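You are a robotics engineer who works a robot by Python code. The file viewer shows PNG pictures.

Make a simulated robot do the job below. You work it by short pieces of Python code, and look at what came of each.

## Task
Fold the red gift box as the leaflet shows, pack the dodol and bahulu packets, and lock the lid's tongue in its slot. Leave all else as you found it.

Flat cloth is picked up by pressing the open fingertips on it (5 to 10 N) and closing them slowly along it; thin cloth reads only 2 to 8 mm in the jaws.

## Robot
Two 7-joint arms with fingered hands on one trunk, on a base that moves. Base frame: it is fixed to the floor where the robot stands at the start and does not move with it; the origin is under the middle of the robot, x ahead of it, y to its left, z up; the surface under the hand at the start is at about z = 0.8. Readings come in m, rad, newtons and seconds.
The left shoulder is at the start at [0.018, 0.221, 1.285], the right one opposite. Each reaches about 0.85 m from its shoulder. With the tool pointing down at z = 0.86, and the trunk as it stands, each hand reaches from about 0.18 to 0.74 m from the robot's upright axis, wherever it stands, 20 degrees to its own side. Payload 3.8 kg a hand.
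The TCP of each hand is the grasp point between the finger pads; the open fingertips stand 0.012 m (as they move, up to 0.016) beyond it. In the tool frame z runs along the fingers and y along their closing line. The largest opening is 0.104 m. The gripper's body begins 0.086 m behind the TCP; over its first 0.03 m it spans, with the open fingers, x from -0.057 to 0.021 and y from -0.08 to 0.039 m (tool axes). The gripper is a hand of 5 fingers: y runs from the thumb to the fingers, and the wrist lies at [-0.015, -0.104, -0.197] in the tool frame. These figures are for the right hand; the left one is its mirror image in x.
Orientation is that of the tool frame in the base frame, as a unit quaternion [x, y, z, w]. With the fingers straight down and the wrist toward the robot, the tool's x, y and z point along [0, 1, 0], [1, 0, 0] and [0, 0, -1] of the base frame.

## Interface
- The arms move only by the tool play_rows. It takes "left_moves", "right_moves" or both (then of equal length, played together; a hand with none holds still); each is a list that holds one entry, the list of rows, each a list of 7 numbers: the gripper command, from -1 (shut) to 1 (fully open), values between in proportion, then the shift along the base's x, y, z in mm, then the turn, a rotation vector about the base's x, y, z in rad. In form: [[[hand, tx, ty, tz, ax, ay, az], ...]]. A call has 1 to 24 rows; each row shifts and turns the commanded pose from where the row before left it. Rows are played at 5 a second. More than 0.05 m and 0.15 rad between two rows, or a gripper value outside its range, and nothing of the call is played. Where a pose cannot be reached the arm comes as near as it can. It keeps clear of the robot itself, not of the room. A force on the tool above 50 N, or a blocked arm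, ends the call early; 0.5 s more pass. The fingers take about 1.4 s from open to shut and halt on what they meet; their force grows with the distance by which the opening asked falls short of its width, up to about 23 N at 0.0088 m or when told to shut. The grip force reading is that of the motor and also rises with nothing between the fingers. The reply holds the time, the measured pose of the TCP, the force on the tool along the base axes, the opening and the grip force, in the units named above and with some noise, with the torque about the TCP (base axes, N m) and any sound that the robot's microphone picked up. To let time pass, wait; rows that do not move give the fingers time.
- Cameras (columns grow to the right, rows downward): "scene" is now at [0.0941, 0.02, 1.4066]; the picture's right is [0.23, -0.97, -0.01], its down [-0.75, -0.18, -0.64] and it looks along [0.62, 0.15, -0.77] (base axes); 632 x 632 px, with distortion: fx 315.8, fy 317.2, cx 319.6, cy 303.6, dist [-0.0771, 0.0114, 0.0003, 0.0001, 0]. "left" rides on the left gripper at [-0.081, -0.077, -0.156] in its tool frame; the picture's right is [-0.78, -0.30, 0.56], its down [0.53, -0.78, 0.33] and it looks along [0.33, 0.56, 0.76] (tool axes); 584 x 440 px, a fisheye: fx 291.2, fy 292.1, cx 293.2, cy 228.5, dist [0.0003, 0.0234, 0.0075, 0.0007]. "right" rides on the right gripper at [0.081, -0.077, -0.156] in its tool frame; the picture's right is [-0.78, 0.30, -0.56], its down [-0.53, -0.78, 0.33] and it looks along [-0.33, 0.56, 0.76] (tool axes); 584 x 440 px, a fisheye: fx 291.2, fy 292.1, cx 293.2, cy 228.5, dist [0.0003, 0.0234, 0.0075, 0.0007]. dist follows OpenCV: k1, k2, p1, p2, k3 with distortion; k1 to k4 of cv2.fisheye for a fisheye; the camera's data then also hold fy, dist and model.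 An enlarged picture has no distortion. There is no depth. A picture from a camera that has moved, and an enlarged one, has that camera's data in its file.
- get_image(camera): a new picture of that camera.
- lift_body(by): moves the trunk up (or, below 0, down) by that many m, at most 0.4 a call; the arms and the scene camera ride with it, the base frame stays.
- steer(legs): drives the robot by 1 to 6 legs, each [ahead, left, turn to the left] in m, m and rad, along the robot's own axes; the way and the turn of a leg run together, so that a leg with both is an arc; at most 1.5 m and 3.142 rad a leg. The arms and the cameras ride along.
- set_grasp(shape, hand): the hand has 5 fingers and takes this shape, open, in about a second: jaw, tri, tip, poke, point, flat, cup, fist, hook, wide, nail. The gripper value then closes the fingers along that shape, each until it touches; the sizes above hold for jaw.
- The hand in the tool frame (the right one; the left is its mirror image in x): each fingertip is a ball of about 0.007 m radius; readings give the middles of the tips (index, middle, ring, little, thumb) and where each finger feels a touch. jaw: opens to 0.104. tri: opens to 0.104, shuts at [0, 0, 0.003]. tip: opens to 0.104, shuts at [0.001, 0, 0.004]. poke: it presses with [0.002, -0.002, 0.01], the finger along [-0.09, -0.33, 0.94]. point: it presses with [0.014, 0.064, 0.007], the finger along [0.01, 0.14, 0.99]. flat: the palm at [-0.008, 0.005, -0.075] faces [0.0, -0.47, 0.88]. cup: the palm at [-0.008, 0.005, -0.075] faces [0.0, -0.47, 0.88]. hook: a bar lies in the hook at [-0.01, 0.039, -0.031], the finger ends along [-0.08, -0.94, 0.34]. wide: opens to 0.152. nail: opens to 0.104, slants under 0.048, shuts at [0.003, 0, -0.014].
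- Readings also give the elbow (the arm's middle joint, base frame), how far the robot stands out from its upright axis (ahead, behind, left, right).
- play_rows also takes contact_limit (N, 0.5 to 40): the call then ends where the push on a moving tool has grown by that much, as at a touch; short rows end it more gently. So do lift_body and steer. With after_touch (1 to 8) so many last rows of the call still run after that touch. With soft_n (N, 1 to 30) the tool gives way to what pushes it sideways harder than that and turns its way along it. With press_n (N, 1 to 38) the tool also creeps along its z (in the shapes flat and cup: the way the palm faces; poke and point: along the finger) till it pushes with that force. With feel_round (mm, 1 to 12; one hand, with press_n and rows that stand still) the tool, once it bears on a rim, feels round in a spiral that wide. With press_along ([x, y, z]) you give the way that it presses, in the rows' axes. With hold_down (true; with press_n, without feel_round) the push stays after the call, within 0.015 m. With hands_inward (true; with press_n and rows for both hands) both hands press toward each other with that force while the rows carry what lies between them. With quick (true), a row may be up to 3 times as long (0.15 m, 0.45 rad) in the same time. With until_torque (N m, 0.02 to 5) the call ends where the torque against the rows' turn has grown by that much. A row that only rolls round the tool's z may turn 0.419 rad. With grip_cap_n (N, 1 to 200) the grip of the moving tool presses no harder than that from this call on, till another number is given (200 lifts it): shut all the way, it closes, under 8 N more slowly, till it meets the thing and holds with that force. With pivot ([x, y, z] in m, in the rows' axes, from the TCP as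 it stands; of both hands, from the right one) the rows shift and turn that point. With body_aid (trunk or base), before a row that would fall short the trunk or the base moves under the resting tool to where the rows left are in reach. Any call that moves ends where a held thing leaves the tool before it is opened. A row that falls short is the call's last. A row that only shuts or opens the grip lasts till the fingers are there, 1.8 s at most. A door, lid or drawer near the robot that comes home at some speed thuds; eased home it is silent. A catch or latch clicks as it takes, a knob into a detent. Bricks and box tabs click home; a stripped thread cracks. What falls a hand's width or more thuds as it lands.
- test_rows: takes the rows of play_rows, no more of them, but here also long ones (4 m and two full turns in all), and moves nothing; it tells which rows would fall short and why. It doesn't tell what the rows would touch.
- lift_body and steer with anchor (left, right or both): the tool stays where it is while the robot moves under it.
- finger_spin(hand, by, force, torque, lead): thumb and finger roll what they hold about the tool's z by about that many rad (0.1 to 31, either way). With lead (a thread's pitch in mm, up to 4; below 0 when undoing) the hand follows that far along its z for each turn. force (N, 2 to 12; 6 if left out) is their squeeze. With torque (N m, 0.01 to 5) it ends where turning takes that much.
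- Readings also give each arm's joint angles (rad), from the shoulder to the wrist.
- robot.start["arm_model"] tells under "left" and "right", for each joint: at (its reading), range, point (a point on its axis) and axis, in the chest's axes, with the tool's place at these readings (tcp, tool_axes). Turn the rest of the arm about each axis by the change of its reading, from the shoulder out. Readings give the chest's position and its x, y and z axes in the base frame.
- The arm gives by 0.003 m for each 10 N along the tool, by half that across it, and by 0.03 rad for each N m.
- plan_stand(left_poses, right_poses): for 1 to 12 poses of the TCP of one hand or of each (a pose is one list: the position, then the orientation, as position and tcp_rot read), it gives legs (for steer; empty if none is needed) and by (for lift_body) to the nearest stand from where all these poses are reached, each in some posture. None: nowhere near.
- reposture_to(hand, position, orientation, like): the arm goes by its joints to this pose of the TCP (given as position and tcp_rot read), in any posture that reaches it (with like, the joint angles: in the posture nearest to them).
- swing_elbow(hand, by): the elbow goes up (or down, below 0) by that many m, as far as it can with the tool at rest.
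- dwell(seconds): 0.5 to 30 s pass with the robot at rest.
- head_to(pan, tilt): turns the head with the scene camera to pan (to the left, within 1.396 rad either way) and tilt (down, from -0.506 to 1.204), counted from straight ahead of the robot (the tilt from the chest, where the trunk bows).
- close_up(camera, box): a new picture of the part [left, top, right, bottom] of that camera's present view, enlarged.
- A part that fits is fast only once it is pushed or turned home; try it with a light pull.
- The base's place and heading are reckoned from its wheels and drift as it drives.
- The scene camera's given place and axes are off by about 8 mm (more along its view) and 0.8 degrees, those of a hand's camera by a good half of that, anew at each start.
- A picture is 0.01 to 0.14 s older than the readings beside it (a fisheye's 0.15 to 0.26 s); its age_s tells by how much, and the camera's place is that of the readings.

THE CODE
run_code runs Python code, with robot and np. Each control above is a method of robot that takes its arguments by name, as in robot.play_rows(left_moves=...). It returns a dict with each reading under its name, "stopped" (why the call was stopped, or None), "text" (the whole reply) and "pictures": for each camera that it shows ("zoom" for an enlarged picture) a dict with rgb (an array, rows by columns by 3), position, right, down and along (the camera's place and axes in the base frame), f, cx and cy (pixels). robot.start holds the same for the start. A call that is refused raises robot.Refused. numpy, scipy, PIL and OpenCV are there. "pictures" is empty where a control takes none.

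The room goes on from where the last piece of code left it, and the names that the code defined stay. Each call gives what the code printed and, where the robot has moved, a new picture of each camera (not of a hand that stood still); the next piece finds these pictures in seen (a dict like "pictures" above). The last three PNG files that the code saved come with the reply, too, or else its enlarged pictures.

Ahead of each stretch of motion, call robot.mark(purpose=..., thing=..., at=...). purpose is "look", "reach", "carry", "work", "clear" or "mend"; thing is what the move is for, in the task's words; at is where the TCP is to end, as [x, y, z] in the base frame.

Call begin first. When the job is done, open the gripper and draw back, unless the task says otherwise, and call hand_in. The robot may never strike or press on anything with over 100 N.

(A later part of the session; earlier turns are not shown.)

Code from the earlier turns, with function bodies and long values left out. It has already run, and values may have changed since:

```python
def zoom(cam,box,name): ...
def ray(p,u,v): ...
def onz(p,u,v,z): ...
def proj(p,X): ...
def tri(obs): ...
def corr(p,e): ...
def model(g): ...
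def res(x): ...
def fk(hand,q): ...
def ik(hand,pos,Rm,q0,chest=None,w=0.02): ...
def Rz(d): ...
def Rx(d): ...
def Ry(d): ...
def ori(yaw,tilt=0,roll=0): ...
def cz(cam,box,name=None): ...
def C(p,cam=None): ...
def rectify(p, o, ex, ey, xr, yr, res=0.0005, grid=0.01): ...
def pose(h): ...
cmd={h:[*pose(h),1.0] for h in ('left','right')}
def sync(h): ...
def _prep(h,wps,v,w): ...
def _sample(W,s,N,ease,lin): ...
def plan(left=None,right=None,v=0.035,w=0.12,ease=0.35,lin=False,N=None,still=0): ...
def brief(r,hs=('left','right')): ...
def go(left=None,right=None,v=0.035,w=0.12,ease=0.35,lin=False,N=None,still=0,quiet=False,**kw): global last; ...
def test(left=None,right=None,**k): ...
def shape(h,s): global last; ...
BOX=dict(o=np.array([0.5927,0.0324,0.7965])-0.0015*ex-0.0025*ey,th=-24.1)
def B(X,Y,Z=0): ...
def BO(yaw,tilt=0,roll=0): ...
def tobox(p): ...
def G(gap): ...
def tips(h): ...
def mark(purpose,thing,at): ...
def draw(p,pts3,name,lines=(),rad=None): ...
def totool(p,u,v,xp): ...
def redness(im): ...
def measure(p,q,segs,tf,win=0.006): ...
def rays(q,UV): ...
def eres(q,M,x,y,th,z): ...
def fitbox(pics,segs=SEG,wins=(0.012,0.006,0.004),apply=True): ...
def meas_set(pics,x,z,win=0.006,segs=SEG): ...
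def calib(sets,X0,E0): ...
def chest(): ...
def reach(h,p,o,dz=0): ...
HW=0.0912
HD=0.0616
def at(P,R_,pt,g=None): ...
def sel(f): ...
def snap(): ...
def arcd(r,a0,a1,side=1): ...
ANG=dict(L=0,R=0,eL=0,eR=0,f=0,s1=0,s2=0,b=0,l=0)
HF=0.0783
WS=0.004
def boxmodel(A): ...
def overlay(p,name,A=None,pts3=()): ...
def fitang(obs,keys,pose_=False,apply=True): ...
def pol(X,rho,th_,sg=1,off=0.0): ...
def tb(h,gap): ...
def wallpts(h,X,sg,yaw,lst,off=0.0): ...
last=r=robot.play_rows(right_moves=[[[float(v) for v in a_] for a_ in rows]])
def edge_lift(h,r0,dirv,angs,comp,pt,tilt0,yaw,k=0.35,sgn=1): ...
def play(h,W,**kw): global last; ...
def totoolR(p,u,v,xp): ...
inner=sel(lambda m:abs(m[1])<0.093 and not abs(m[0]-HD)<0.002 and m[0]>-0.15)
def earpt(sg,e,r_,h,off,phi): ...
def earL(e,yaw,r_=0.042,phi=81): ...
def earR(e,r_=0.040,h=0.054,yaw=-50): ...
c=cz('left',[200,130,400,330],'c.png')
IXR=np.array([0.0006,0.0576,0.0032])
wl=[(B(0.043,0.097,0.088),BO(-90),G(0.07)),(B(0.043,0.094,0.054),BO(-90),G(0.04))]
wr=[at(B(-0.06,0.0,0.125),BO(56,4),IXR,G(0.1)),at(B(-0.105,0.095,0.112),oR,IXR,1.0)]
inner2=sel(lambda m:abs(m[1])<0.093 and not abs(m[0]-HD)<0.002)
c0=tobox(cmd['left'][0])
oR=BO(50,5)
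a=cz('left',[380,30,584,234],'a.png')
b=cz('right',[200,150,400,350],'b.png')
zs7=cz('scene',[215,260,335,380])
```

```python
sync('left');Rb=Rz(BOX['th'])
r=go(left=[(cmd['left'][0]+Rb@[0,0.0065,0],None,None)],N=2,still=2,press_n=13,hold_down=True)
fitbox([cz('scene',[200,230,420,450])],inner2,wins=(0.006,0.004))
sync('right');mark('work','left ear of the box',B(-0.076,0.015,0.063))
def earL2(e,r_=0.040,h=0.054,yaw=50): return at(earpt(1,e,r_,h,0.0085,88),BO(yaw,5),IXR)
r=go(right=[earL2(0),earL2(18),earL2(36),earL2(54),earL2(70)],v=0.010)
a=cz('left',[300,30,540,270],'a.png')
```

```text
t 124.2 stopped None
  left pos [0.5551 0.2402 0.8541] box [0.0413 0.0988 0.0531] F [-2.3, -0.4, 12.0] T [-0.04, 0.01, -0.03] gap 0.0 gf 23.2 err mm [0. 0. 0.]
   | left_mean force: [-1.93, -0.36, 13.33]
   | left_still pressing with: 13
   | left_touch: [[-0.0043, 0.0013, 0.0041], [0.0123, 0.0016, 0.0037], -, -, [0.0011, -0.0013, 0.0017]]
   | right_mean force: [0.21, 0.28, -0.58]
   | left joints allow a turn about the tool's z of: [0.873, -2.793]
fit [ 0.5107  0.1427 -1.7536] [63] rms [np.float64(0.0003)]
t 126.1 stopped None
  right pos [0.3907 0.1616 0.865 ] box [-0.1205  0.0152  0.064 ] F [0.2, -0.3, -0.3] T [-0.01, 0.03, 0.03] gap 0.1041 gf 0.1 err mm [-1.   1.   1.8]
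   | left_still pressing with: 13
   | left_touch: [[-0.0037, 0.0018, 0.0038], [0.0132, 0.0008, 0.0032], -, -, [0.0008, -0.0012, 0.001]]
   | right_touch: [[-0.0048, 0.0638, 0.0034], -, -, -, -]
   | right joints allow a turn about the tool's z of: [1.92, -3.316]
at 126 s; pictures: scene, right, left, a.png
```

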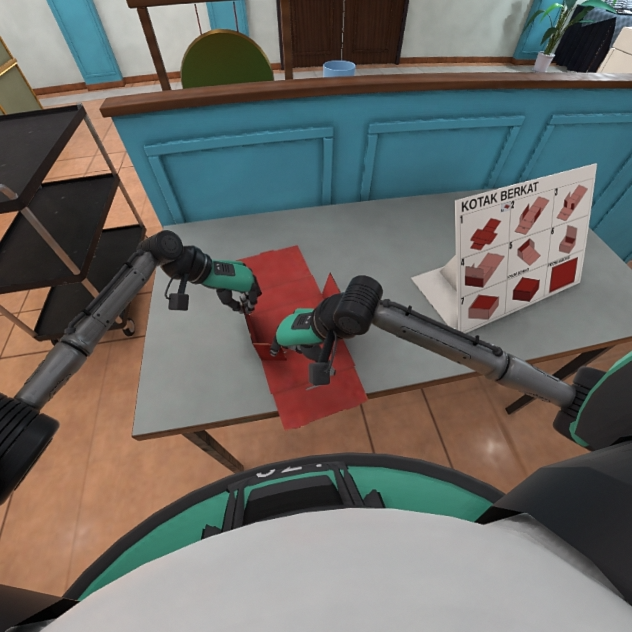

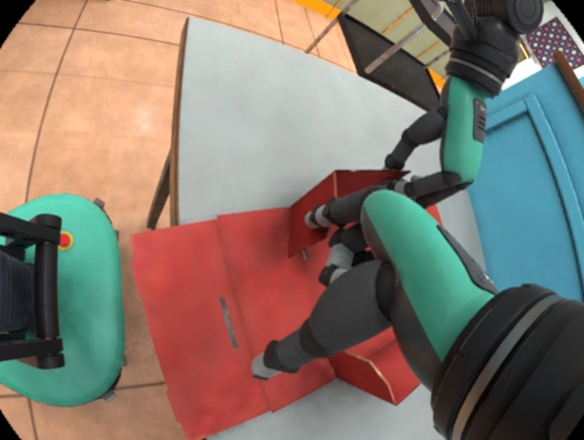

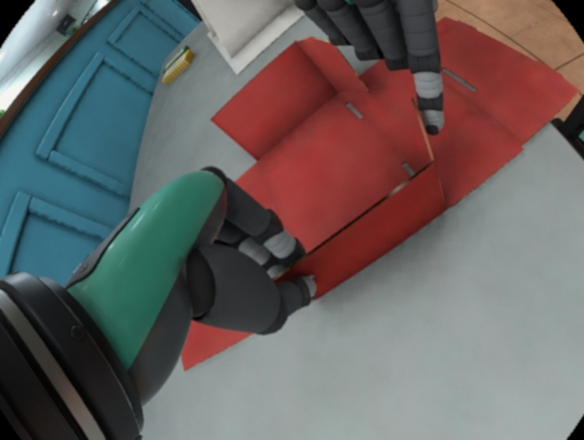

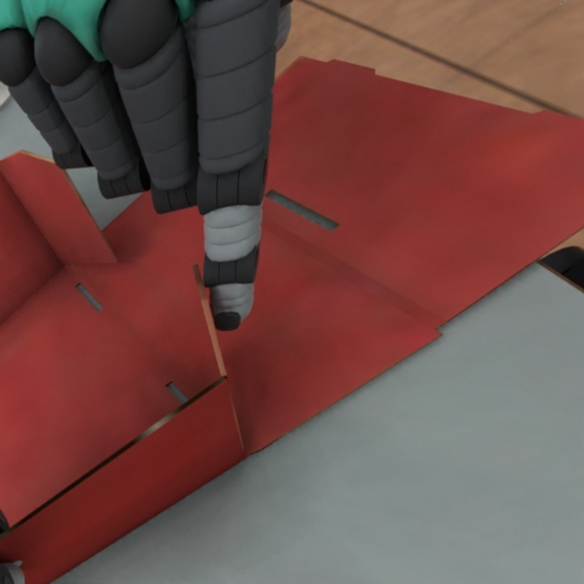

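```python
BOX['th']+=3;BOX['o'][:2]+=[0.004,-0.002]
fitbox([cz('scene',[200,230,420,450])],inner2,wins=(0.012,0.006,0.004))
print(tobox(pose('left')[0]),tobox(tips('right')[0]))
sync('right')
r=go(right=[earL2(88),earL2(106),earL2(122),earL2(137)],v=0.010,still=2)
a=cz('left',[280,30,520,270],'a.png')
r=go(right=[earL2(115),earL2(92),earL2(70,0.043),earL2(55,0.05)],v=0.014)
b=cz('left',[300,30,540,270],'b.png');c=cz('scene',[200,230,420,450],'c.png')
```

```text
fit [0.5141 0.1406 0.2535] [69] rms [np.float64(0.0003)]
[0.0415 0.0992 0.053 ] [-0.083   0.0658  0.057 ]
t 128.3 stopped None
  right pos [0.4395 0.154  0.8634] box [-0.0746  0.0137  0.0624] F [-0.2, -1.0, 0.0] T [0.01, 0.02, -0.01] gap 0.0954 gf 0.0 err mm [-0.2 -1.7  0.2]
   | left_mean force: [-3.07, 0.5, 12.56]
   | left_still pressing with: 13
   | left_touch: [[-0.0037, 0.0003, 0.0038], [0.0132, 0.001, 0.0037], -, -, [0.0019, -0.0012, 0.0008]]
   | right_mean force: [-0.5, -0.09, 0.13]
   | right_touch: [[-0.0036, 0.0561, 0.0016], -, -, -, -]
   | right joints allow a turn about the tool's z of: [2.094, -2.967]
t 130.2 stopped None
  right pos [0.381  0.1529 0.8632] box [-0.1331  0.0129  0.0622] F [0.3, -0.6, -0.1] T [0.0, 0.01, 0.02] gap 0.0993 gf 0.0 err mm [ 0.4  0.1 -0. ]
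   | left_still pressing with: 13
   | left_touch: [[-0.0077, 0.001, 0.0046], [0.0098, 0.0011, 0.0045], -, -, [0.0005, -0.0025, 0.002]]
   | right joints allow a turn about the tool's z of: [2.094, -3.316]
at 130 s; pictures: scene, right, a.png, b.png, c.png
```

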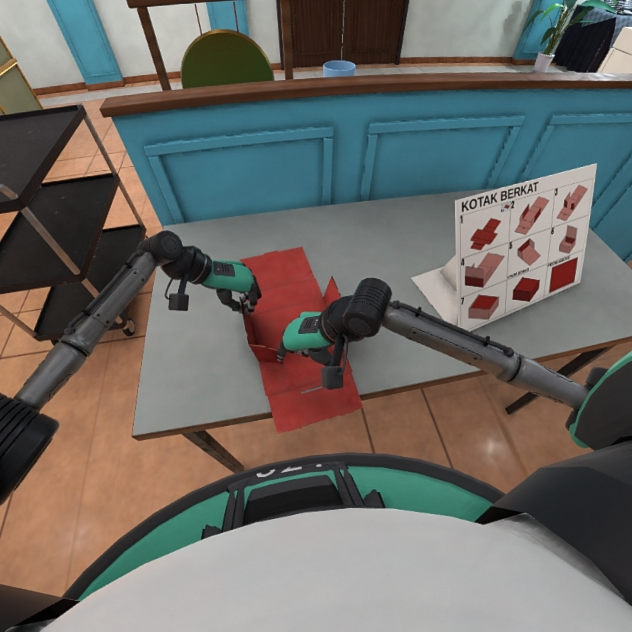

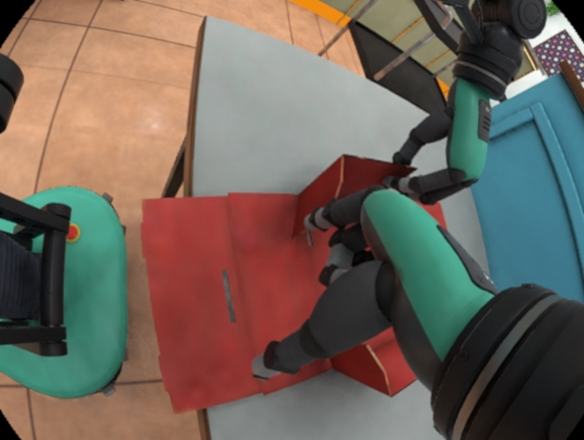

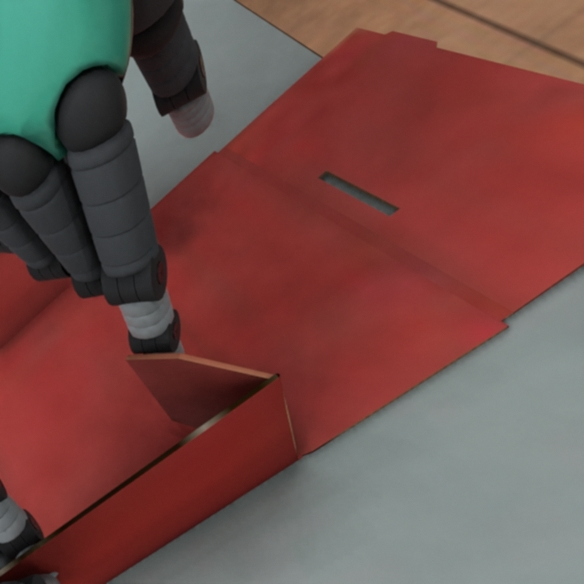

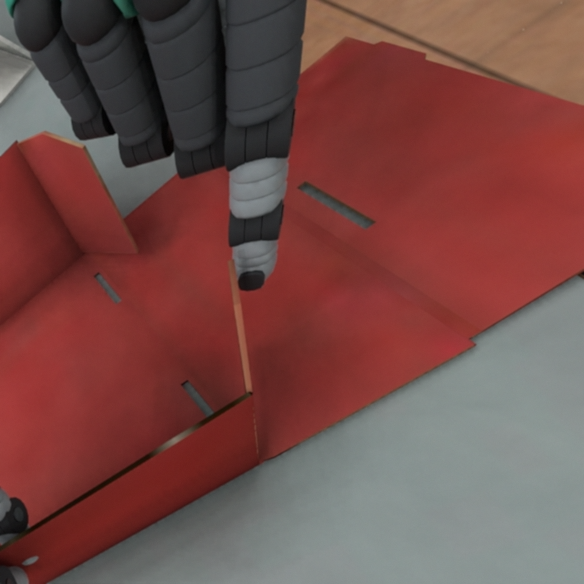

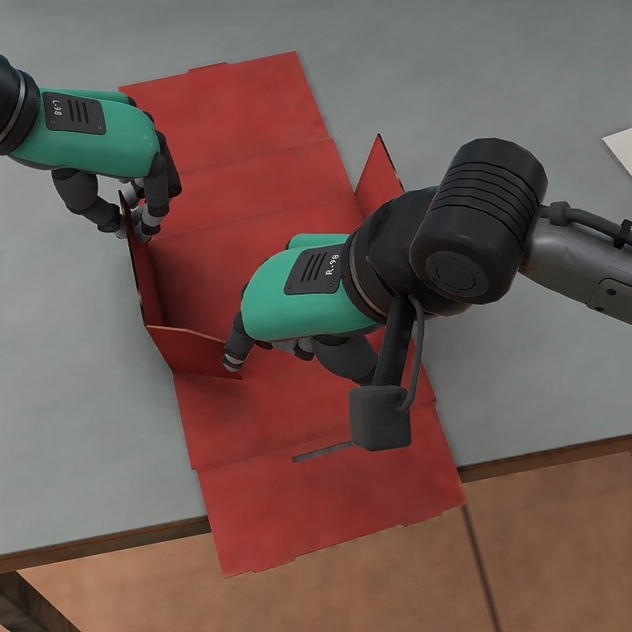

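```python
fitang([(c,{'lidL':(119,87),'lidR':(295,52),'btR':(333,138),'ftL':(191,469),'inL':(225,577),'inR':(466,504),'tbL':(120,191),'tfL':(146,326),'e0L':(242,378),'tbR':(380,133),'e2L':(188,329)})],['L','eL','R'],pose_=True)
fitbox([c],inner2,wins=(0.006,0.004))
fitang([(b,{'tfL':(251,393),'e1L':(231,261),'tfR':(18,141),'e0R':(137,253),'e1R':(83,146),'e2R':(46,133)})],['L','eL','R','eR'],apply=False)
print(tobox(pose('left')[0]))
def edgeX(Y):
    # box X of the table's front edge at box Y
    xs=np.linspace(-0.3,-0.1,401);P=np.array([B(x_,Y) for x_ in xs]);return xs[np.argmin(abs(P[:,0]-0.304-0.155*P[:,1]))]
for uv in [(0,556),(208,515),(458,467),(632,434)]: print('edge',tobox(onz(C(c),*uv,0.801)))
print([edgeX(y) for y in (-0.08,0,0.08)])
for nm,p,o in [('under',B(-0.255,-0.02,-0.04),BO(5,-30)),('mid',B(-0.2,-0.02,0.06),BO(5,-40)),('up',B(-0.05,-0.02,0.085),BO(5,-50)),('up',B(-0.10,-0.02,0.08),BO(5,-50)),('end',B(-0.06,-0.02,0.04),BO(0,0))]:
    reach('right',p,o)
    test(right=[(p,o,None)],N=1)
```

```text
{'L': np.float64(84.8), 'eL': np.float64(65.1), 'R': np.float64(74.6)} [ 0.5085  0.1437 -3.0249] res mm [1.4 1.3 0.1 0.8 1.7 1.  1.3 0.5 0.4 0.3 0.7]
fit [ 0.5091  0.1439 -2.9086] [68] rms [np.float64(0.0003)]
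{'L': np.float64(80.0), 'eL': np.float64(61.7), 'R': np.float64(78.3), 'eR': np.float64(64.9)} [] res mm [1.9 0.5 4.4 0.8 1.8 2.2]
[0.0437 0.0985 0.0515]
edge [-0.1614  0.225   0.    ]
edge [-0.1747  0.0872 -0.    ]
edge [-0.1926 -0.089   0.    ]
edge [-0.2062 -0.2191  0.    ]
[np.float64(-0.19), np.float64(-0.1815), np.float64(-0.1735)]
right [0.253 0.137 0.761] [ 0.03  0.77 -1.53  1.87 -1.26 -1.19  1.94] 0.0 0.0 elbow [ 0.01 -0.16  1.05] wrist [0.07 0.12 0.88]
right hand would fall short: row 1 (row 1: the arm would meet the robot's body; short by 0.032 m and 0.192 rad; no clear posture reaches the last pose from here; it does with the base 0.0 m ahead and 0.1 to the left; with body_aid the robot looks for a place from which the rows are in reach)
right fingertips at the last pose, as now bent (base frame): [[0.305, 0.138, 0.787], [0.227, 0.126, 0.799], [0.221, 0.11, 0.804], [0.217, 0.097, 0.81], [0.204, 0.134, 0.729]]
right [0.308 0.134 0.861] [ 0.05  0.86 -1.43  2.11 -1.3  -1.2   1.82] 0.0 0.0 elbow [ 0.01 -0.18  1.07] wrist [0.1  0.11 0.95]
every row is in reach
right fingertips at the last pose, as now bent (base frame): [[0.354, 0.135, 0.896], [0.276, 0.123, 0.893], [0.269, 0.107, 0.898], [0.264, 0.094, 0.902], [0.265, 0.132, 0.821]]
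right [0.458 0.126 0.886] [ 0.28  0.71 -1.29  1.87 -1.24 -1.02  1.89] 0.0 0.0 elbow [ 0.08 -0.15  1.05] wrist [0.24 0.1  0.93]
every row is in reach
right fingertips at the last pose, as now bent (base frame): [[0.497, 0.127, 0.928], [0.42, 0.115, 0.912], [0.413, 0.099, 0.915], [0.407, 0.087, 0.919], [0.422, 0.124, 0.839]]
right [0.408 0.129 0.881] [ 0.25  0.77 -1.4   1.95 -1.31 -1.13  1.91] 0.0 0.0 elbow [ 0.06 -0.17  1.06] wrist [0.19 0.11 0.93]
every row is in reach
right fingertips at the last pose, as now bent (base frame): [[0.447, 0.13, 0.923], [0.37, 0.118, 0.907], [0.363, 0.101, 0.91], [0.358, 0.089, 0.914], [0.372, 0.127, 0.834]]
right [0.448 0.127 0.841] [ 0.15  0.38 -0.74  1.91 -0.06 -1.25  0.74] 0.0 0.0 elbow [ 0.08 -0.07  1.01] wrist [0.34 0.12 1.04]
every row is in reach
right fingertips at the last pose, as now bent (base frame): [[0.506, 0.123, 0.838], [0.444, 0.117, 0.887], [0.44, 0.101, 0.895], [0.439, 0.089, 0.902], [0.389, 0.129, 0.838]]
at 130 s; pictures: scene
```

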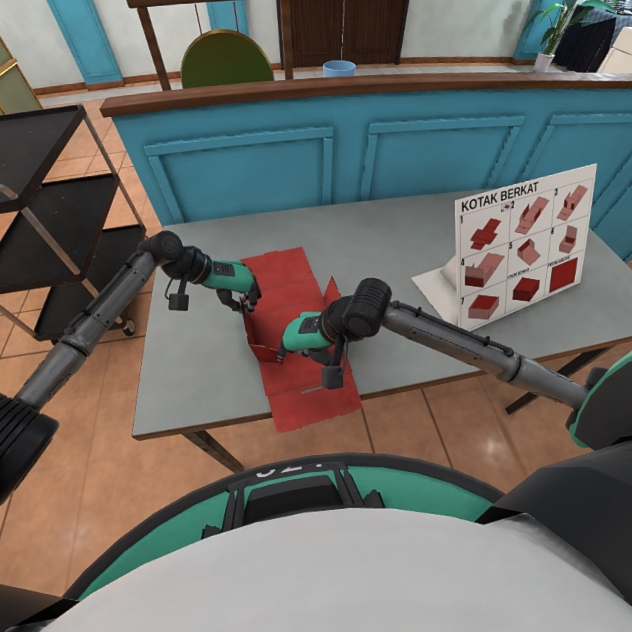

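```python
def ok(h,p,o):
    rows,_=plan(**{h:[(p,o,None)]},N=6)
    t=robot.test_rows(**{h+'_moves':[rows[h]]})['text'].split('\n')[0]
    return 'ok' if t.startswith('every') else t[:150]
for X,Y,Z,yaw,tl_ in [(-0.27,-0.035,-0.055,0,-15),(-0.27,-0.035,-0.055,10,-20),(-0.27,-0.035,-0.055,20,-25),(-0.24,-0.035,-0.06,0,-20),(-0.24,-0.035,-0.06,10,-25),(-0.235,-0.035,0.0,5,-30),(-0.21,-0.035,0.04,5,-40),(-0.16,-0.03,0.06,3,-50),(-0.13,-0.03,0.07,0,-55)]:
    print(X,Y,Z,yaw,tl_,ok('right',B(X,Y,Z),BO(yaw,tl_)))
pLh,RLh=pose('left')
a=cz('scene',[205,255,275,325],'a.png');print(a['f'])
```

```text
-0.27 -0.035 -0.055 0 -15 right hand would fall short: row 5, 6 (row 5: the arm would meet the robot's body; short by 0.004 m and 0.017 rad; no clear posture reaches the last p
-0.27 -0.035 -0.055 10 -20 right hand would fall short: row 6 (row 6: the arm would meet the robot's body; short by 0.028 m and 0.122 rad; no clear posture reaches the last pose
-0.27 -0.035 -0.055 20 -25 right hand would fall short: row 6 (row 6: the arm would meet the robot's body; short by 0.025 m and 0.105 rad; no clear posture reaches the last pose
-0.24 -0.035 -0.06 0 -20 right hand would fall short: row 6 (row 6: the arm would meet the robot's body; short by 0.022 m and 0.14 rad; the last pose is in reach with the trun
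-0.24 -0.035 -0.06 10 -25 right hand would fall short: row 6 (row 6: the arm would meet the robot's body; short by 0.018 m and 0.105 rad; the last pose is in reach with the tru
-0.235 -0.035 0.0 5 -30 right hand would fall short: row 6 (row 6: the arm would meet the robot's body; short by 0.008 m and 0.07 rad; the last pose is in reach with the trun
-0.21 -0.035 0.04 5 -40 ok
-0.16 -0.03 0.06 3 -50 ok
-0.13 -0.03 0.07 0 -55 ok
2796.0
at 130 s; pictures: scene, a.png
```

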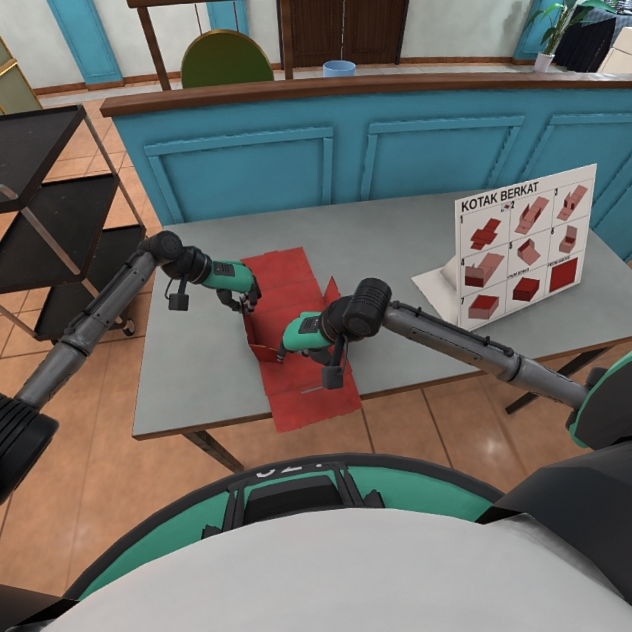

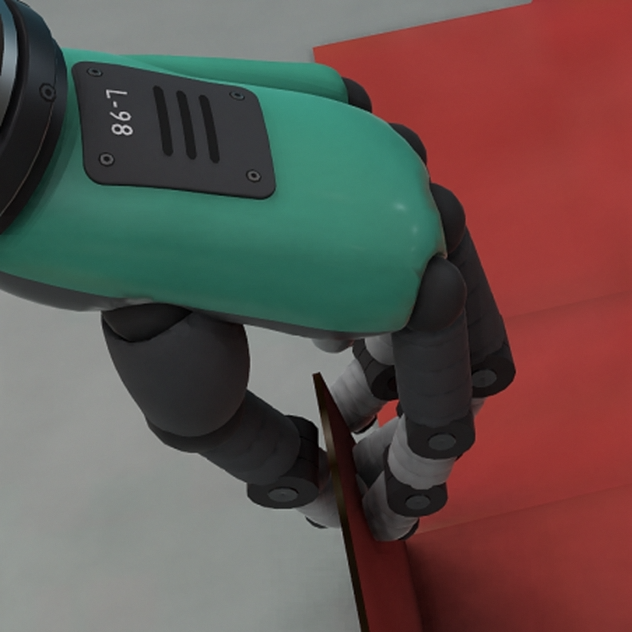

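```python
sync('right');sync('left');Rb=Rz(BOX['th'])
def TJ(gap): return np.array([0.0,-(gap/2+0.0072),0.0024])
def FJ(gap): return np.array([0.0,(gap/2+0.0066),0.004])
mark('reach','front wall of the box',B(-0.18,-0.02,0.0))
w1=[(B(-0.15,0.005,0.085),BO(42,2),None),(B(-0.185,-0.015,0.095),BO(15,-10),None)]
w2=[at(B(-0.245,-0.02,0.02),BO(4,-22),TJ(0.085),G(0.085)),at(B(-0.236,-0.02,-0.023),BO(2,-28),TJ(0.078),G(0.078))]
w3=[at(B(-0.212,-0.02,-0.023),BO(2,-28),TJ(0.078))]
test(right=w1+w2+w3)
r=go(right=w1,v=0.03)
shape('right','jaw')
r=go(left=[(cmd['left'][0]+Rb@[0,-0.003,0],None,None)],N=1,still=1,press_n=13,hold_down=True,quiet=True)
r=go(right=w2,v=0.025)
print(tobox(tips('right')[4]),tobox(tips('right')[0]),tobox(tips('right')[1]),last['right_fingertips'])
c=cz('scene',[200,230,420,450]);fitbox([c],inner2,wins=(0.006,0.004));overlay(c,'c.png')
a=cz('right',[150,220,370,440],'a.png')
```

```text
right hand would fall short: row 10 (row 10: the arm would meet the robot's body; short by 0.007 m and 0.017 rad; another posture of the arm reaches the last pose; with body_aid the robot looks for a place from which the rows are in reach)
right fingertips at the last pose, as now bent (base frame): [[0.388, 0.132, 0.827], [0.31, 0.125, 0.84], [0.303, 0.109, 0.846], [0.299, 0.097, 0.852], [0.285, 0.134, 0.771]]
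t 132.3 stopped None
  right pos [0.3228 0.1382 0.8962] box [-0.1858 -0.0151  0.0952] F [0.8, -0.6, 0.4] T [-0.02, 0.03, -0.02] gap 0.0993 gf 0.1 err mm [-0.8 -0.1  0.2]
   | left_still pressing with: 13
   | left_touch: [[-0.0107, 0.0004, 0.0037], [0.01, 0.0013, 0.0043], -, -, [0.0008, -0.0022, 0.0026]]
   | right joints allow a turn about the tool's z of: [0.873, -5.411]
t 135.3 stopped None
  right pos [0.3108 0.1344 0.8076] box [-0.1976 -0.0195  0.0066] F [0.3, 0.7, -0.4] T [0.0, 0.02, 0.01] gap 0.0793 gf 7.4 err mm [-1.3 -0.8  5.8]
   | left_still pressing with: 13
   | left_touch: [[-0.0029, 0.0009, 0.003], [0.0096, 0.0016, 0.0033], -, -, [0.0006, -0.0007, 0.0019]]
   | right hand out of reach, approached as far as the arm can: row 5 (row 5: the arm would meet the robot's body; short by 0.007 m and 0.017 rad)
   | right joints allow a turn about the tool's z of: [0.0, -5.411]
[-0.237  -0.021  -0.0164] [-0.1529 -0.012   0.0238] [-0.1534 -0.0291  0.0241] [[0.0059, 0.0478, 0.0053], [-0.0112, 0.047, 0.0044], [-0.0269, 0.047, 0.0007], [-0.0421, 0.0482, -0.0154], [-0.0001, -0.0456, 0.0024]]
fit [ 0.5088  0.1439 -3.0149] [60] rms [np.float64(0.0003)]
at 135 s; pictures: scene, right, left, c.png, a.png
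```

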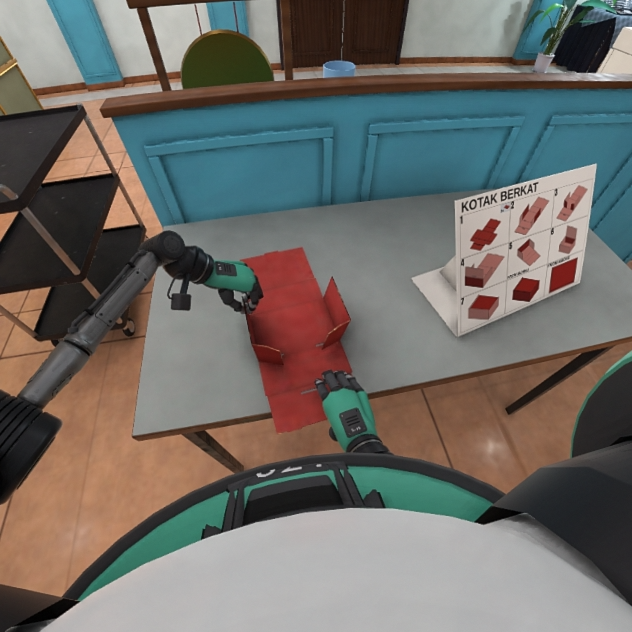

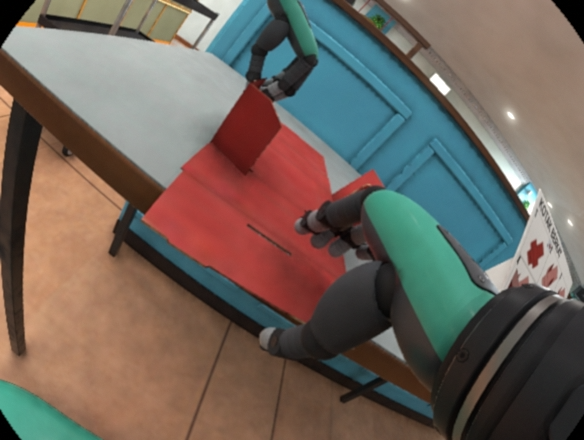

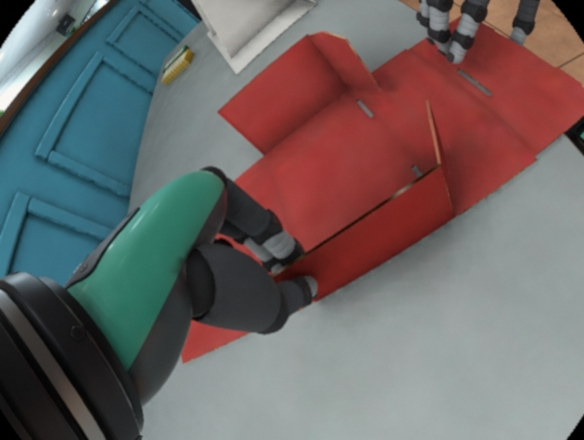

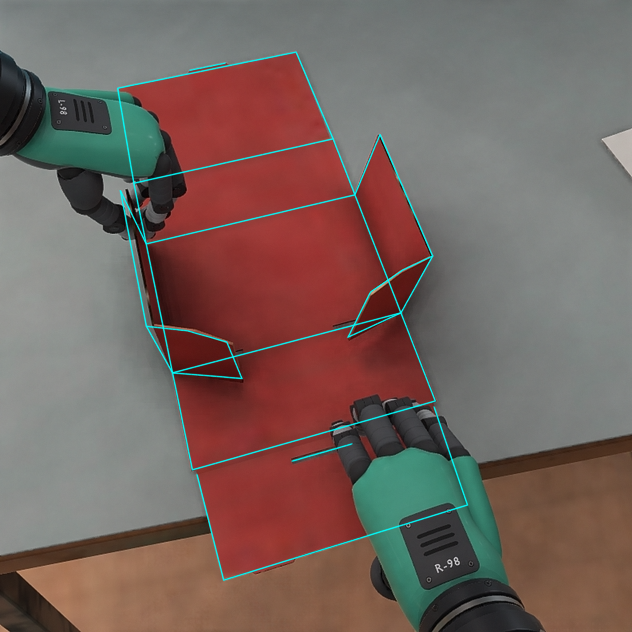

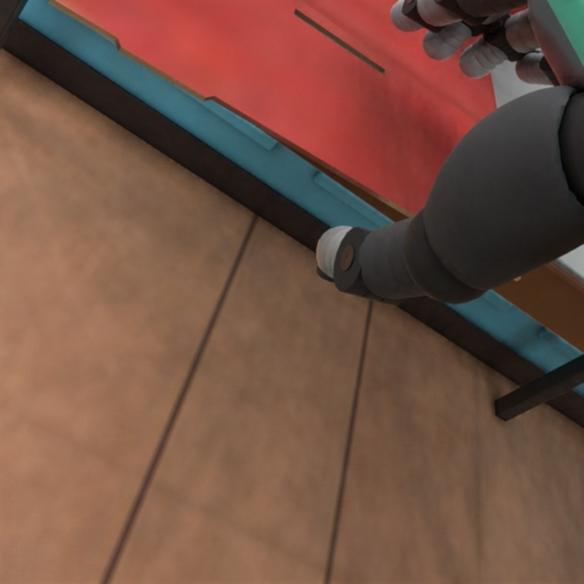

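```python
sync('right')
def dv(a): a=np.radians(a);return np.array([-np.cos(a),0,np.sin(a)])
def nv(a): a=np.radians(a);return np.array([-np.sin(a),0,-np.cos(a)])
def apex(f,s): return np.array([-HD,0,0.001])+HF*dv(f)+WS*dv(f+s/2)
def flappt(f,s,r_,Y,off=0.008): return B(*(apex(f,s)+r_*dv(f+s)+off*nv(f+s)+[0,Y,0]))
def th_at(P,tl_,gap,yaw=0): return at(P,BO(yaw,tl_),TJ(gap),G(gap))
def fi_at(P,tl_,gap,yaw=0): return at(P,BO(yaw,tl_),FJ(gap),G(gap))
wr=[th_at(B(-0.212,-0.02,-0.019),-28,0.078,2),th_at(flappt(6,4,0.069,-0.02),-28,0.074),th_at(flappt(14,9,0.065,-0.017),-28,0.068),th_at(flappt(26,17,0.060,-0.012),-27,0.06),th_at(flappt(40,26,0.056,-0.005),-26,0.05),th_at(flappt(52,38,0.055,0.002),-26,0.042)]
mark('work','front wall of the box',wr[-1][0])
test(right=wr,v=0.018)
r=go(right=wr[:1],N=3,ease=0.2)
r=go(right=wr[1:],v=0.018,ease=0.3)
print(tobox(tips('right')[4]),tobox(tips('right')[0]))
c=cz('scene',[200,230,420,450],'c.png');a=cz('left',[300,0,584,284],'a.png')
```

```text
every row is in reach
right fingertips at the last pose, as now bent (base frame): [[0.46, 0.155, 0.954], [0.457, 0.138, 0.954], [0.455, 0.122, 0.958], [0.449, 0.106, 0.972], [0.374, 0.153, 0.915]]
t 136.4 stopped None
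  right pos [0.3369 0.1347 0.8064] box [-0.1712 -0.0182  0.0054] F [-1.2, -0.9, 0.6] T [0.01, -0.01, 0.03] gap 0.076 gf 0.0 err mm [1.2 0.4 0.6]
   | left_still pressing with: 13
   | left_touch: [[-0.0037, 0.0008, 0.002], [0.0104, 0.0018, 0.0034], -, -, [0.0007, -0.0019, 0.0021]]
   | right_touch: [-, -, -, -, [0.0003, -0.0429, -0.017]]
   | right joints allow a turn about the tool's z of: [0.175, -5.411]
t 138.9 stopped None
  right pos [0.4142 0.1526 0.9387] box [-0.0949  0.0038  0.1377] F [-0.5, 0.2, 0.6] T [-0.01, 0.01, 0.02] gap 0.0404 gf 0.1 err mm [-0.   1.8  1.7]
   | left_still pressing with: 13
   | left_touch: [[-0.0066, 0.0013, 0.0039], [0.0118, -0.0013, 0.0025], -, -, [-0.0012, -0.0017, 0.0021]]
   | right joints allow a turn about the tool's z of: [0.349, -5.585]
[-0.1203  0.0035  0.1231] [-0.0678  0.0094  0.1465]
at 139 s; pictures: scene, right, c.png, a.png
```

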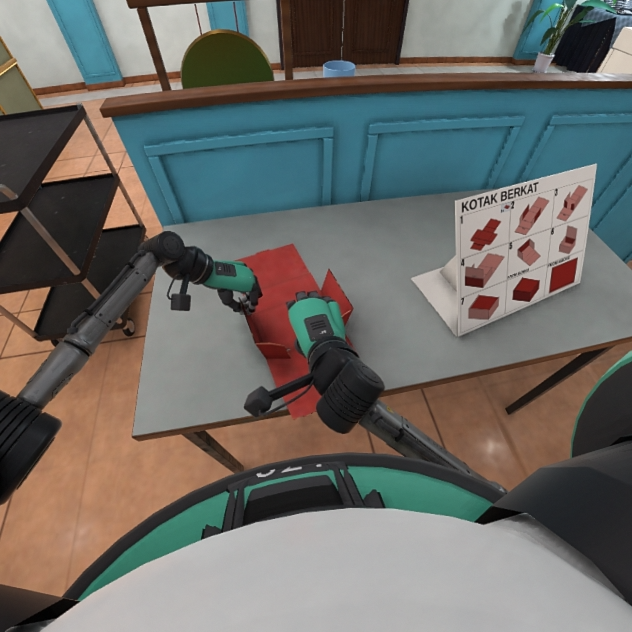

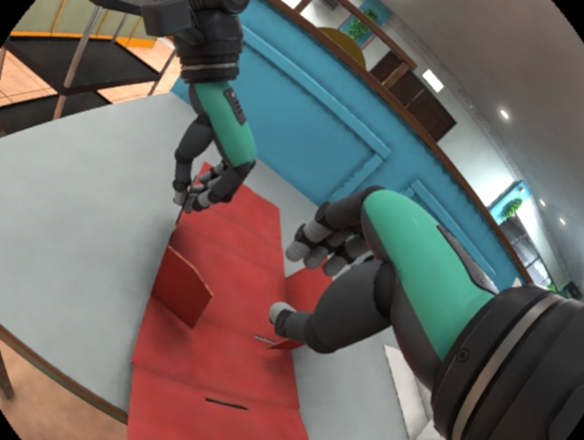

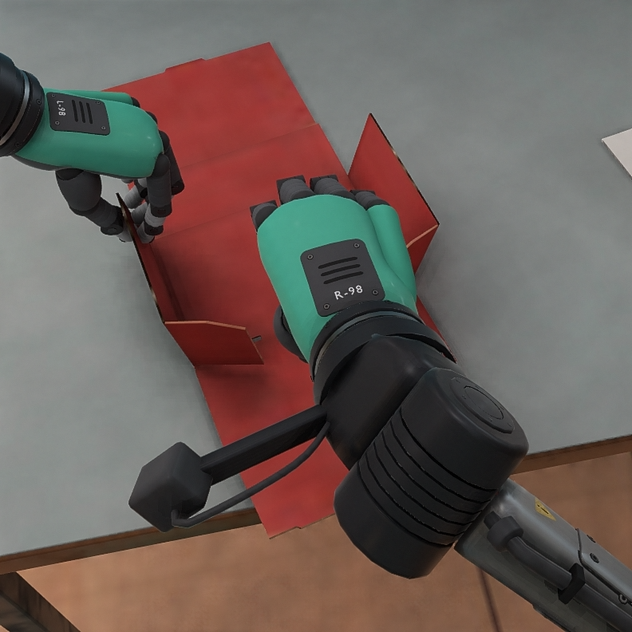

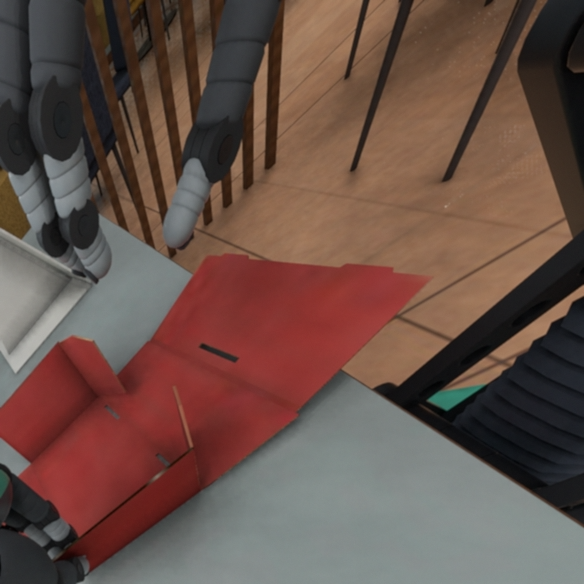

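```python
ANG.update(f=10,s1=5,s2=5)
fitang([(c,{'lidR':(269,43),'btR':(318,123),'bbR':(349,174),'tbL':(117,194),'tfL':(166,322),'e0L':(263,364),'e1L':(246,328),'tbR':(371,113),'tfR':(439,226),'bfL':(193,366),'inL':(271,538)}),
        (a,{'inL':(432,277),'inR':(207,257),'ftL':(299,415),'ftR':(150,344),'bfL':(201,490)})],['L','eL','R','f','s2'],pose_=True)
backseg=sel(lambda m:m[0]>0.065 and abs(m[1])<0.093)
fitbox([c],backseg,wins=(0.006,0.004),apply=False)
overlay(c,'c.png');overlay(a,'a.png')
P=boxmodel(ANG);print(P['inL'],P['ftL'],tobox(pose('left')[0]),[edgeX(y) for y in (-0.08,0,0.08)])
```

```text
{'L': np.float64(82.1), 'eL': np.float64(64.6), 'R': np.float64(74.7), 'f': np.float64(0.3), 's2': np.float64(17.1)} [0.5193 0.1352 3.8213] res mm [0.3 0.9 2.2 1.2 1.  0.4 0.4 0.4 1.  0.3 1.9 1.2 1.  0.7 0.9 2.1]
fit [0.521  0.1347 3.817 ] [48] rms [np.float64(0.0001)]
[-0.2131  0.0857  0.0304] [-0.1399  0.0912  0.0016] [0.0446 0.0997 0.0505] [np.float64(-0.21449999999999997), np.float64(-0.19699999999999998), np.float64(-0.179)]
at 139 s; pictures: c.png, a.png
```

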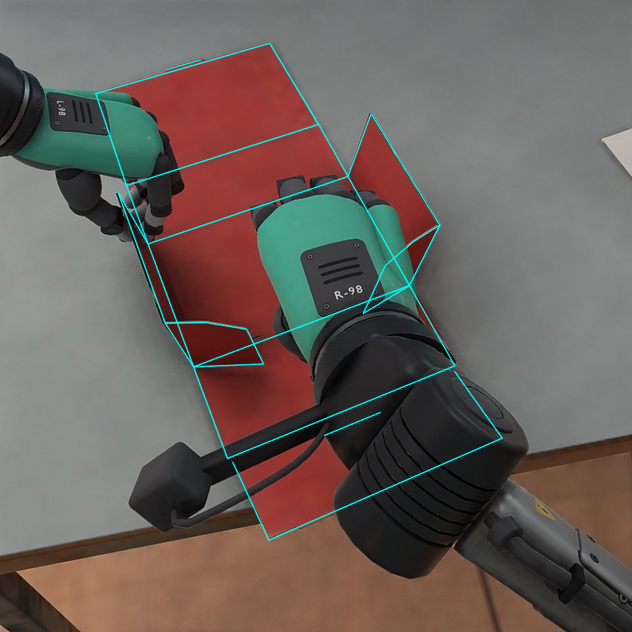

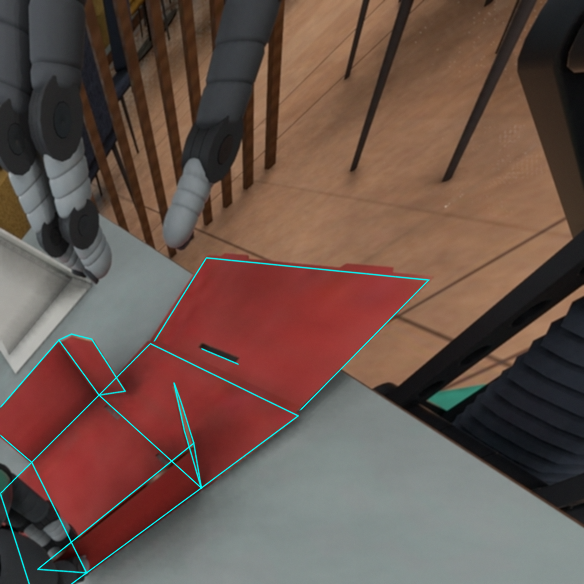

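```python
BOX['o'][:2]=[0.5205,0.1348];sync('right');sync('left');Rb=Rz(BOX['th'])
mark('mend','front wall of the box',B(-0.14,0.03,0.07))
r=go(left=[(cmd['left'][0]+Rb@[0,-0.004,0],None,None)],N=1,still=1,press_n=14,hold_down=True,quiet=True)
w1=[th_at(B(-0.19,0.012,0.095),-26,0.055),th_at(B(-0.235,0.02,0.055),-27,0.065),th_at(B(-0.232,0.022,0.016),-28,0.068),th_at(flappt(0,20,0.070,0.022,0.012),-28,0.066)]
w2=[th_at(flappt(1,34,0.070,0.023,0.010),-28,0.062),th_at(flappt(3,48,0.068,0.024),-26,0.055),th_at(flappt(6,62,0.062,0.025),-20,0.046),th_at(flappt(9,76,0.056,0.025),-10,0.036)]
test(right=w1+w2,v=0.03)
r=go(right=w1,v=0.028)
print(tobox(tips('right')[4]),tobox(tips('right')[0]))
a=cz('left',[300,0,584,284],'a.png')
```

```text
every row is in reach
right fingertips at the last pose, as now bent (base frame): [[0.417, 0.158, 0.879], [0.419, 0.141, 0.879], [0.419, 0.125, 0.883], [0.42, 0.109, 0.895], [0.361, 0.148, 0.87]]
t 141.5 stopped None
  right pos [0.3397 0.1435 0.8356] box [-0.1798  0.0207  0.0346] F [-0.4, 0.6, 0.1] T [0.01, 0.0, 0.0] gap 0.0664 gf 0.1 err mm [-0.4 -1.3 -0.8]
   | left_still pressing with: 14
   | left_touch: [[-0.0068, 0.0024, 0.0034], [0.0108, 0.0001, 0.0031], -, -, [-0.0013, -0.0005, 0.0021]]
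   | right joints allow a turn about the tool's z of: [0.175, -5.411]
[-0.2144  0.0212  0.0127] [-0.1424  0.0264  0.05  ]
at 142 s; pictures: scene, right, left, a.png
```

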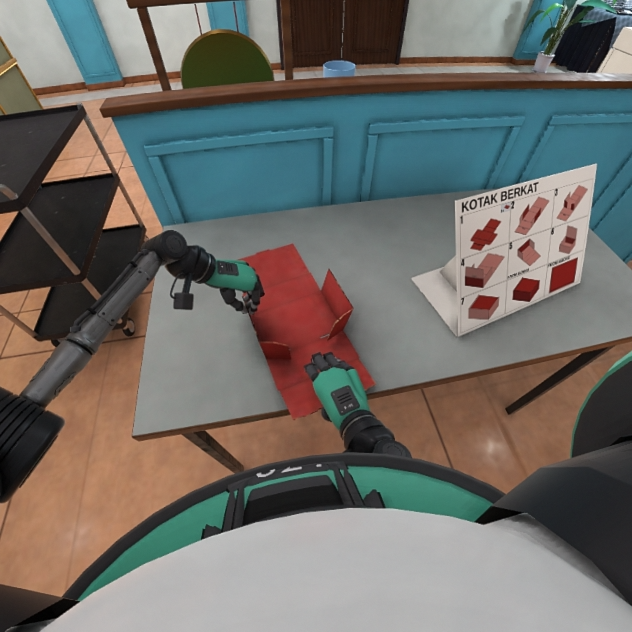

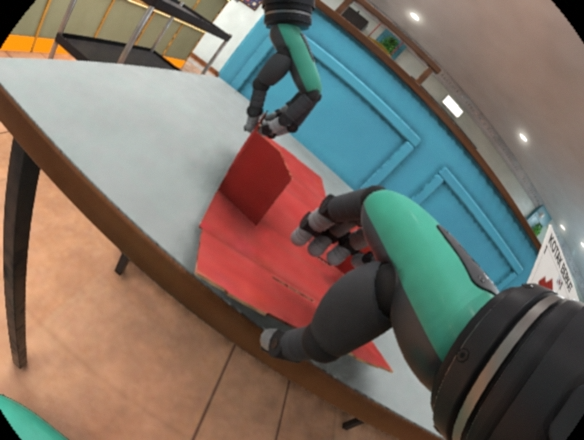

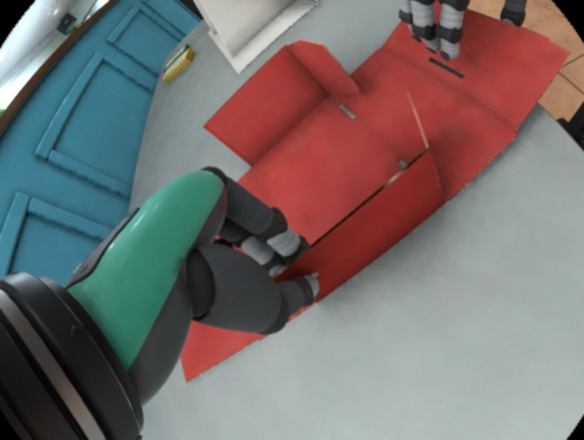

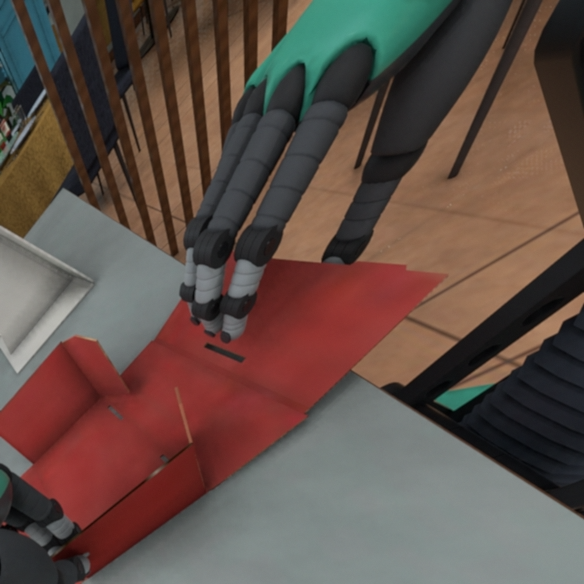

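```python
sync('right')
w2=[th_at(flappt(0,27,0.068,0.022,0.010),-28,0.064),th_at(flappt(1,38,0.068,0.023,0.009),-27,0.06),th_at(flappt(3,50,0.066,0.024),-25,0.055),th_at(flappt(6,63,0.061,0.025),-19,0.046),th_at(flappt(9,76,0.056,0.025),-10,0.036)]
r=go(right=w2,v=0.012,w=0.08,ease=0.3)
print(tobox(tips('right')[4]),tobox(tips('right')[0]))
c=cz('scene',[200,230,420,450],'c.png');a=cz('left',[300,0,584,284],'a.png');b=cz('right',[100,100,420,420],'b.png')
```

```text
t 143.7 stopped None
  right pos [0.3892 0.1527 0.8799] box [-0.1298  0.0266  0.0789] F [-0.7, 0.8, 0.0] T [-0.01, -0.02, -0.05] gap 0.036 gf 0.0 err mm [0.2 1.6 0.9]
   | left_still pressing with: 14
   | left_touch: [[-0.0099, 0.0017, 0.0036], [0.0114, -0.0001, 0.0035], -, -, [-0.0001, -0.0008, 0.0024]]
   | right_touch: [-, -, -, -, [0.0, -0.0263, 0.0036]]
   | right joints allow a turn about the tool's z of: [0.698, -4.887]
[-0.1616  0.0261  0.0696] [-0.1056  0.0324  0.0792]
at 144 s; pictures: scene, right, c.png, a.png, b.png
```

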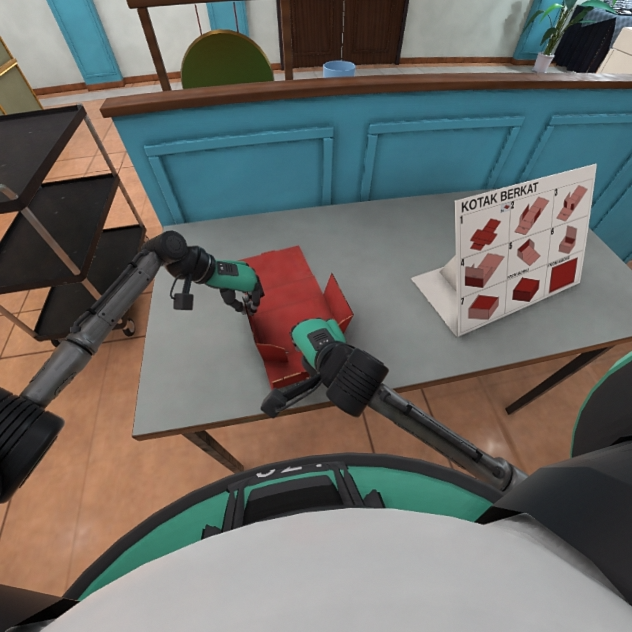

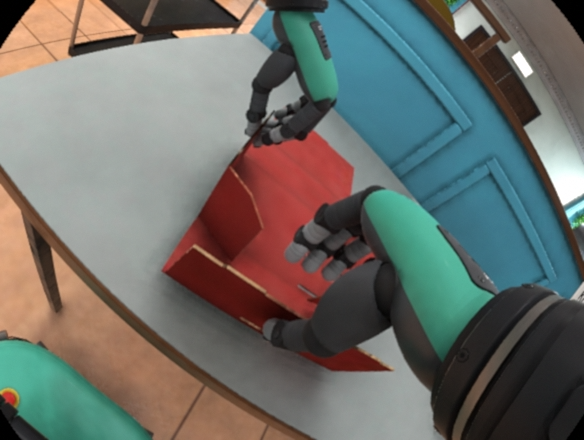

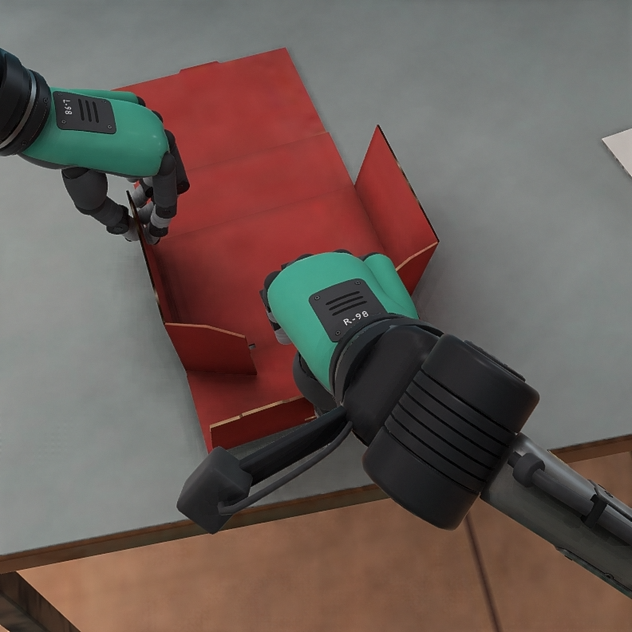

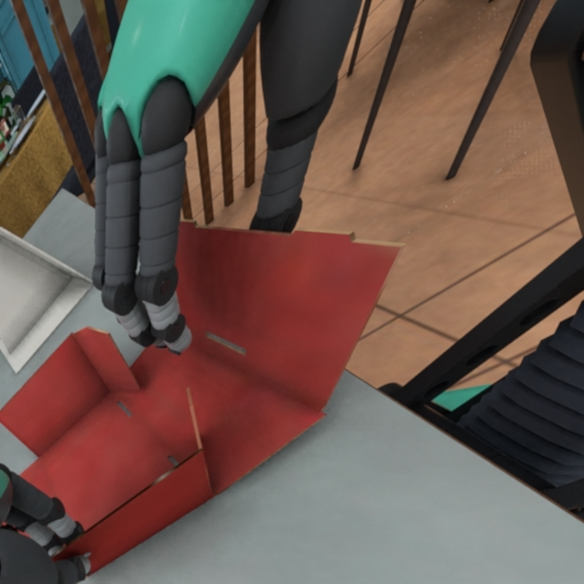

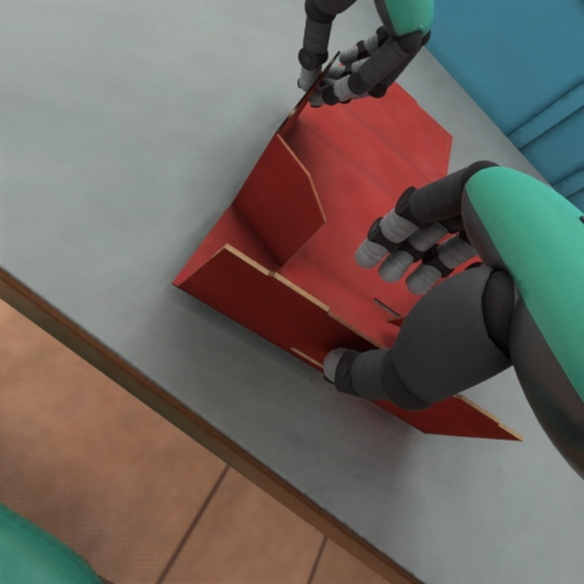

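```python
def tie():
    s=ANG['s1']+ANG['s2'];ANG['s1']=ANG['s2']=s/2
ANG.update(f=10,s1=35,s2=35)
fitang([(c,{'lidR':(285,48),'btR':(329,132),'bbR':(355,186),'tbL':(128,192),'tfL':(165,324),'e0L':(256,374),'e1L':(245,338),'tbR':(378,125),'tfR':(439,242),'bfL':(186,370),'inL':(210,426)}),
        (a,{'inL':(403,245),'ftL':(324,415),'bfL':(213,494)}),(b,{'inL':(226,245),'inR':(522,440),'ftL':(173,284)})],['L','eL','R','f','s2'],pose_=True)
tie();P=boxmodel(ANG);print(ANG,P['inL'],P['ftL'],tobox(pose('left')[0]),tobox(tips('right')[4]))
```

```text
{'L': np.float64(87.0), 'eL': np.float64(65.2), 'R': np.float64(75.1), 'f': np.float64(10.9), 's2': np.float64(34.9)} [0.511  0.1378 0.2642] res mm [0.6 0.8 1.1 0.7 0.4 0.5 0.5 0.5 0.6 1.5 2.4 2.4 2.7 2.5 1.3 1.3 1.3]
{'L': np.float64(86.95820358937497), 'R': np.float64(75.05079873895926), 'eL': np.float64(65.17496402233363), 'eR': np.float64(71.65842562493897), 'f': np.float64(10.85006346417545), 's1': np.float64(34.93077064105674), 's2': np.float64(34.93077064105674), 'b': 0, 'l': 0} [-0.1534  0.0857  0.0927] [-0.1385  0.0912  0.016 ] [0.0467 0.0958 0.0498] [-0.1534  0.0129  0.0696]
at 144 s; pictures: none, as the robot has not moved
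```

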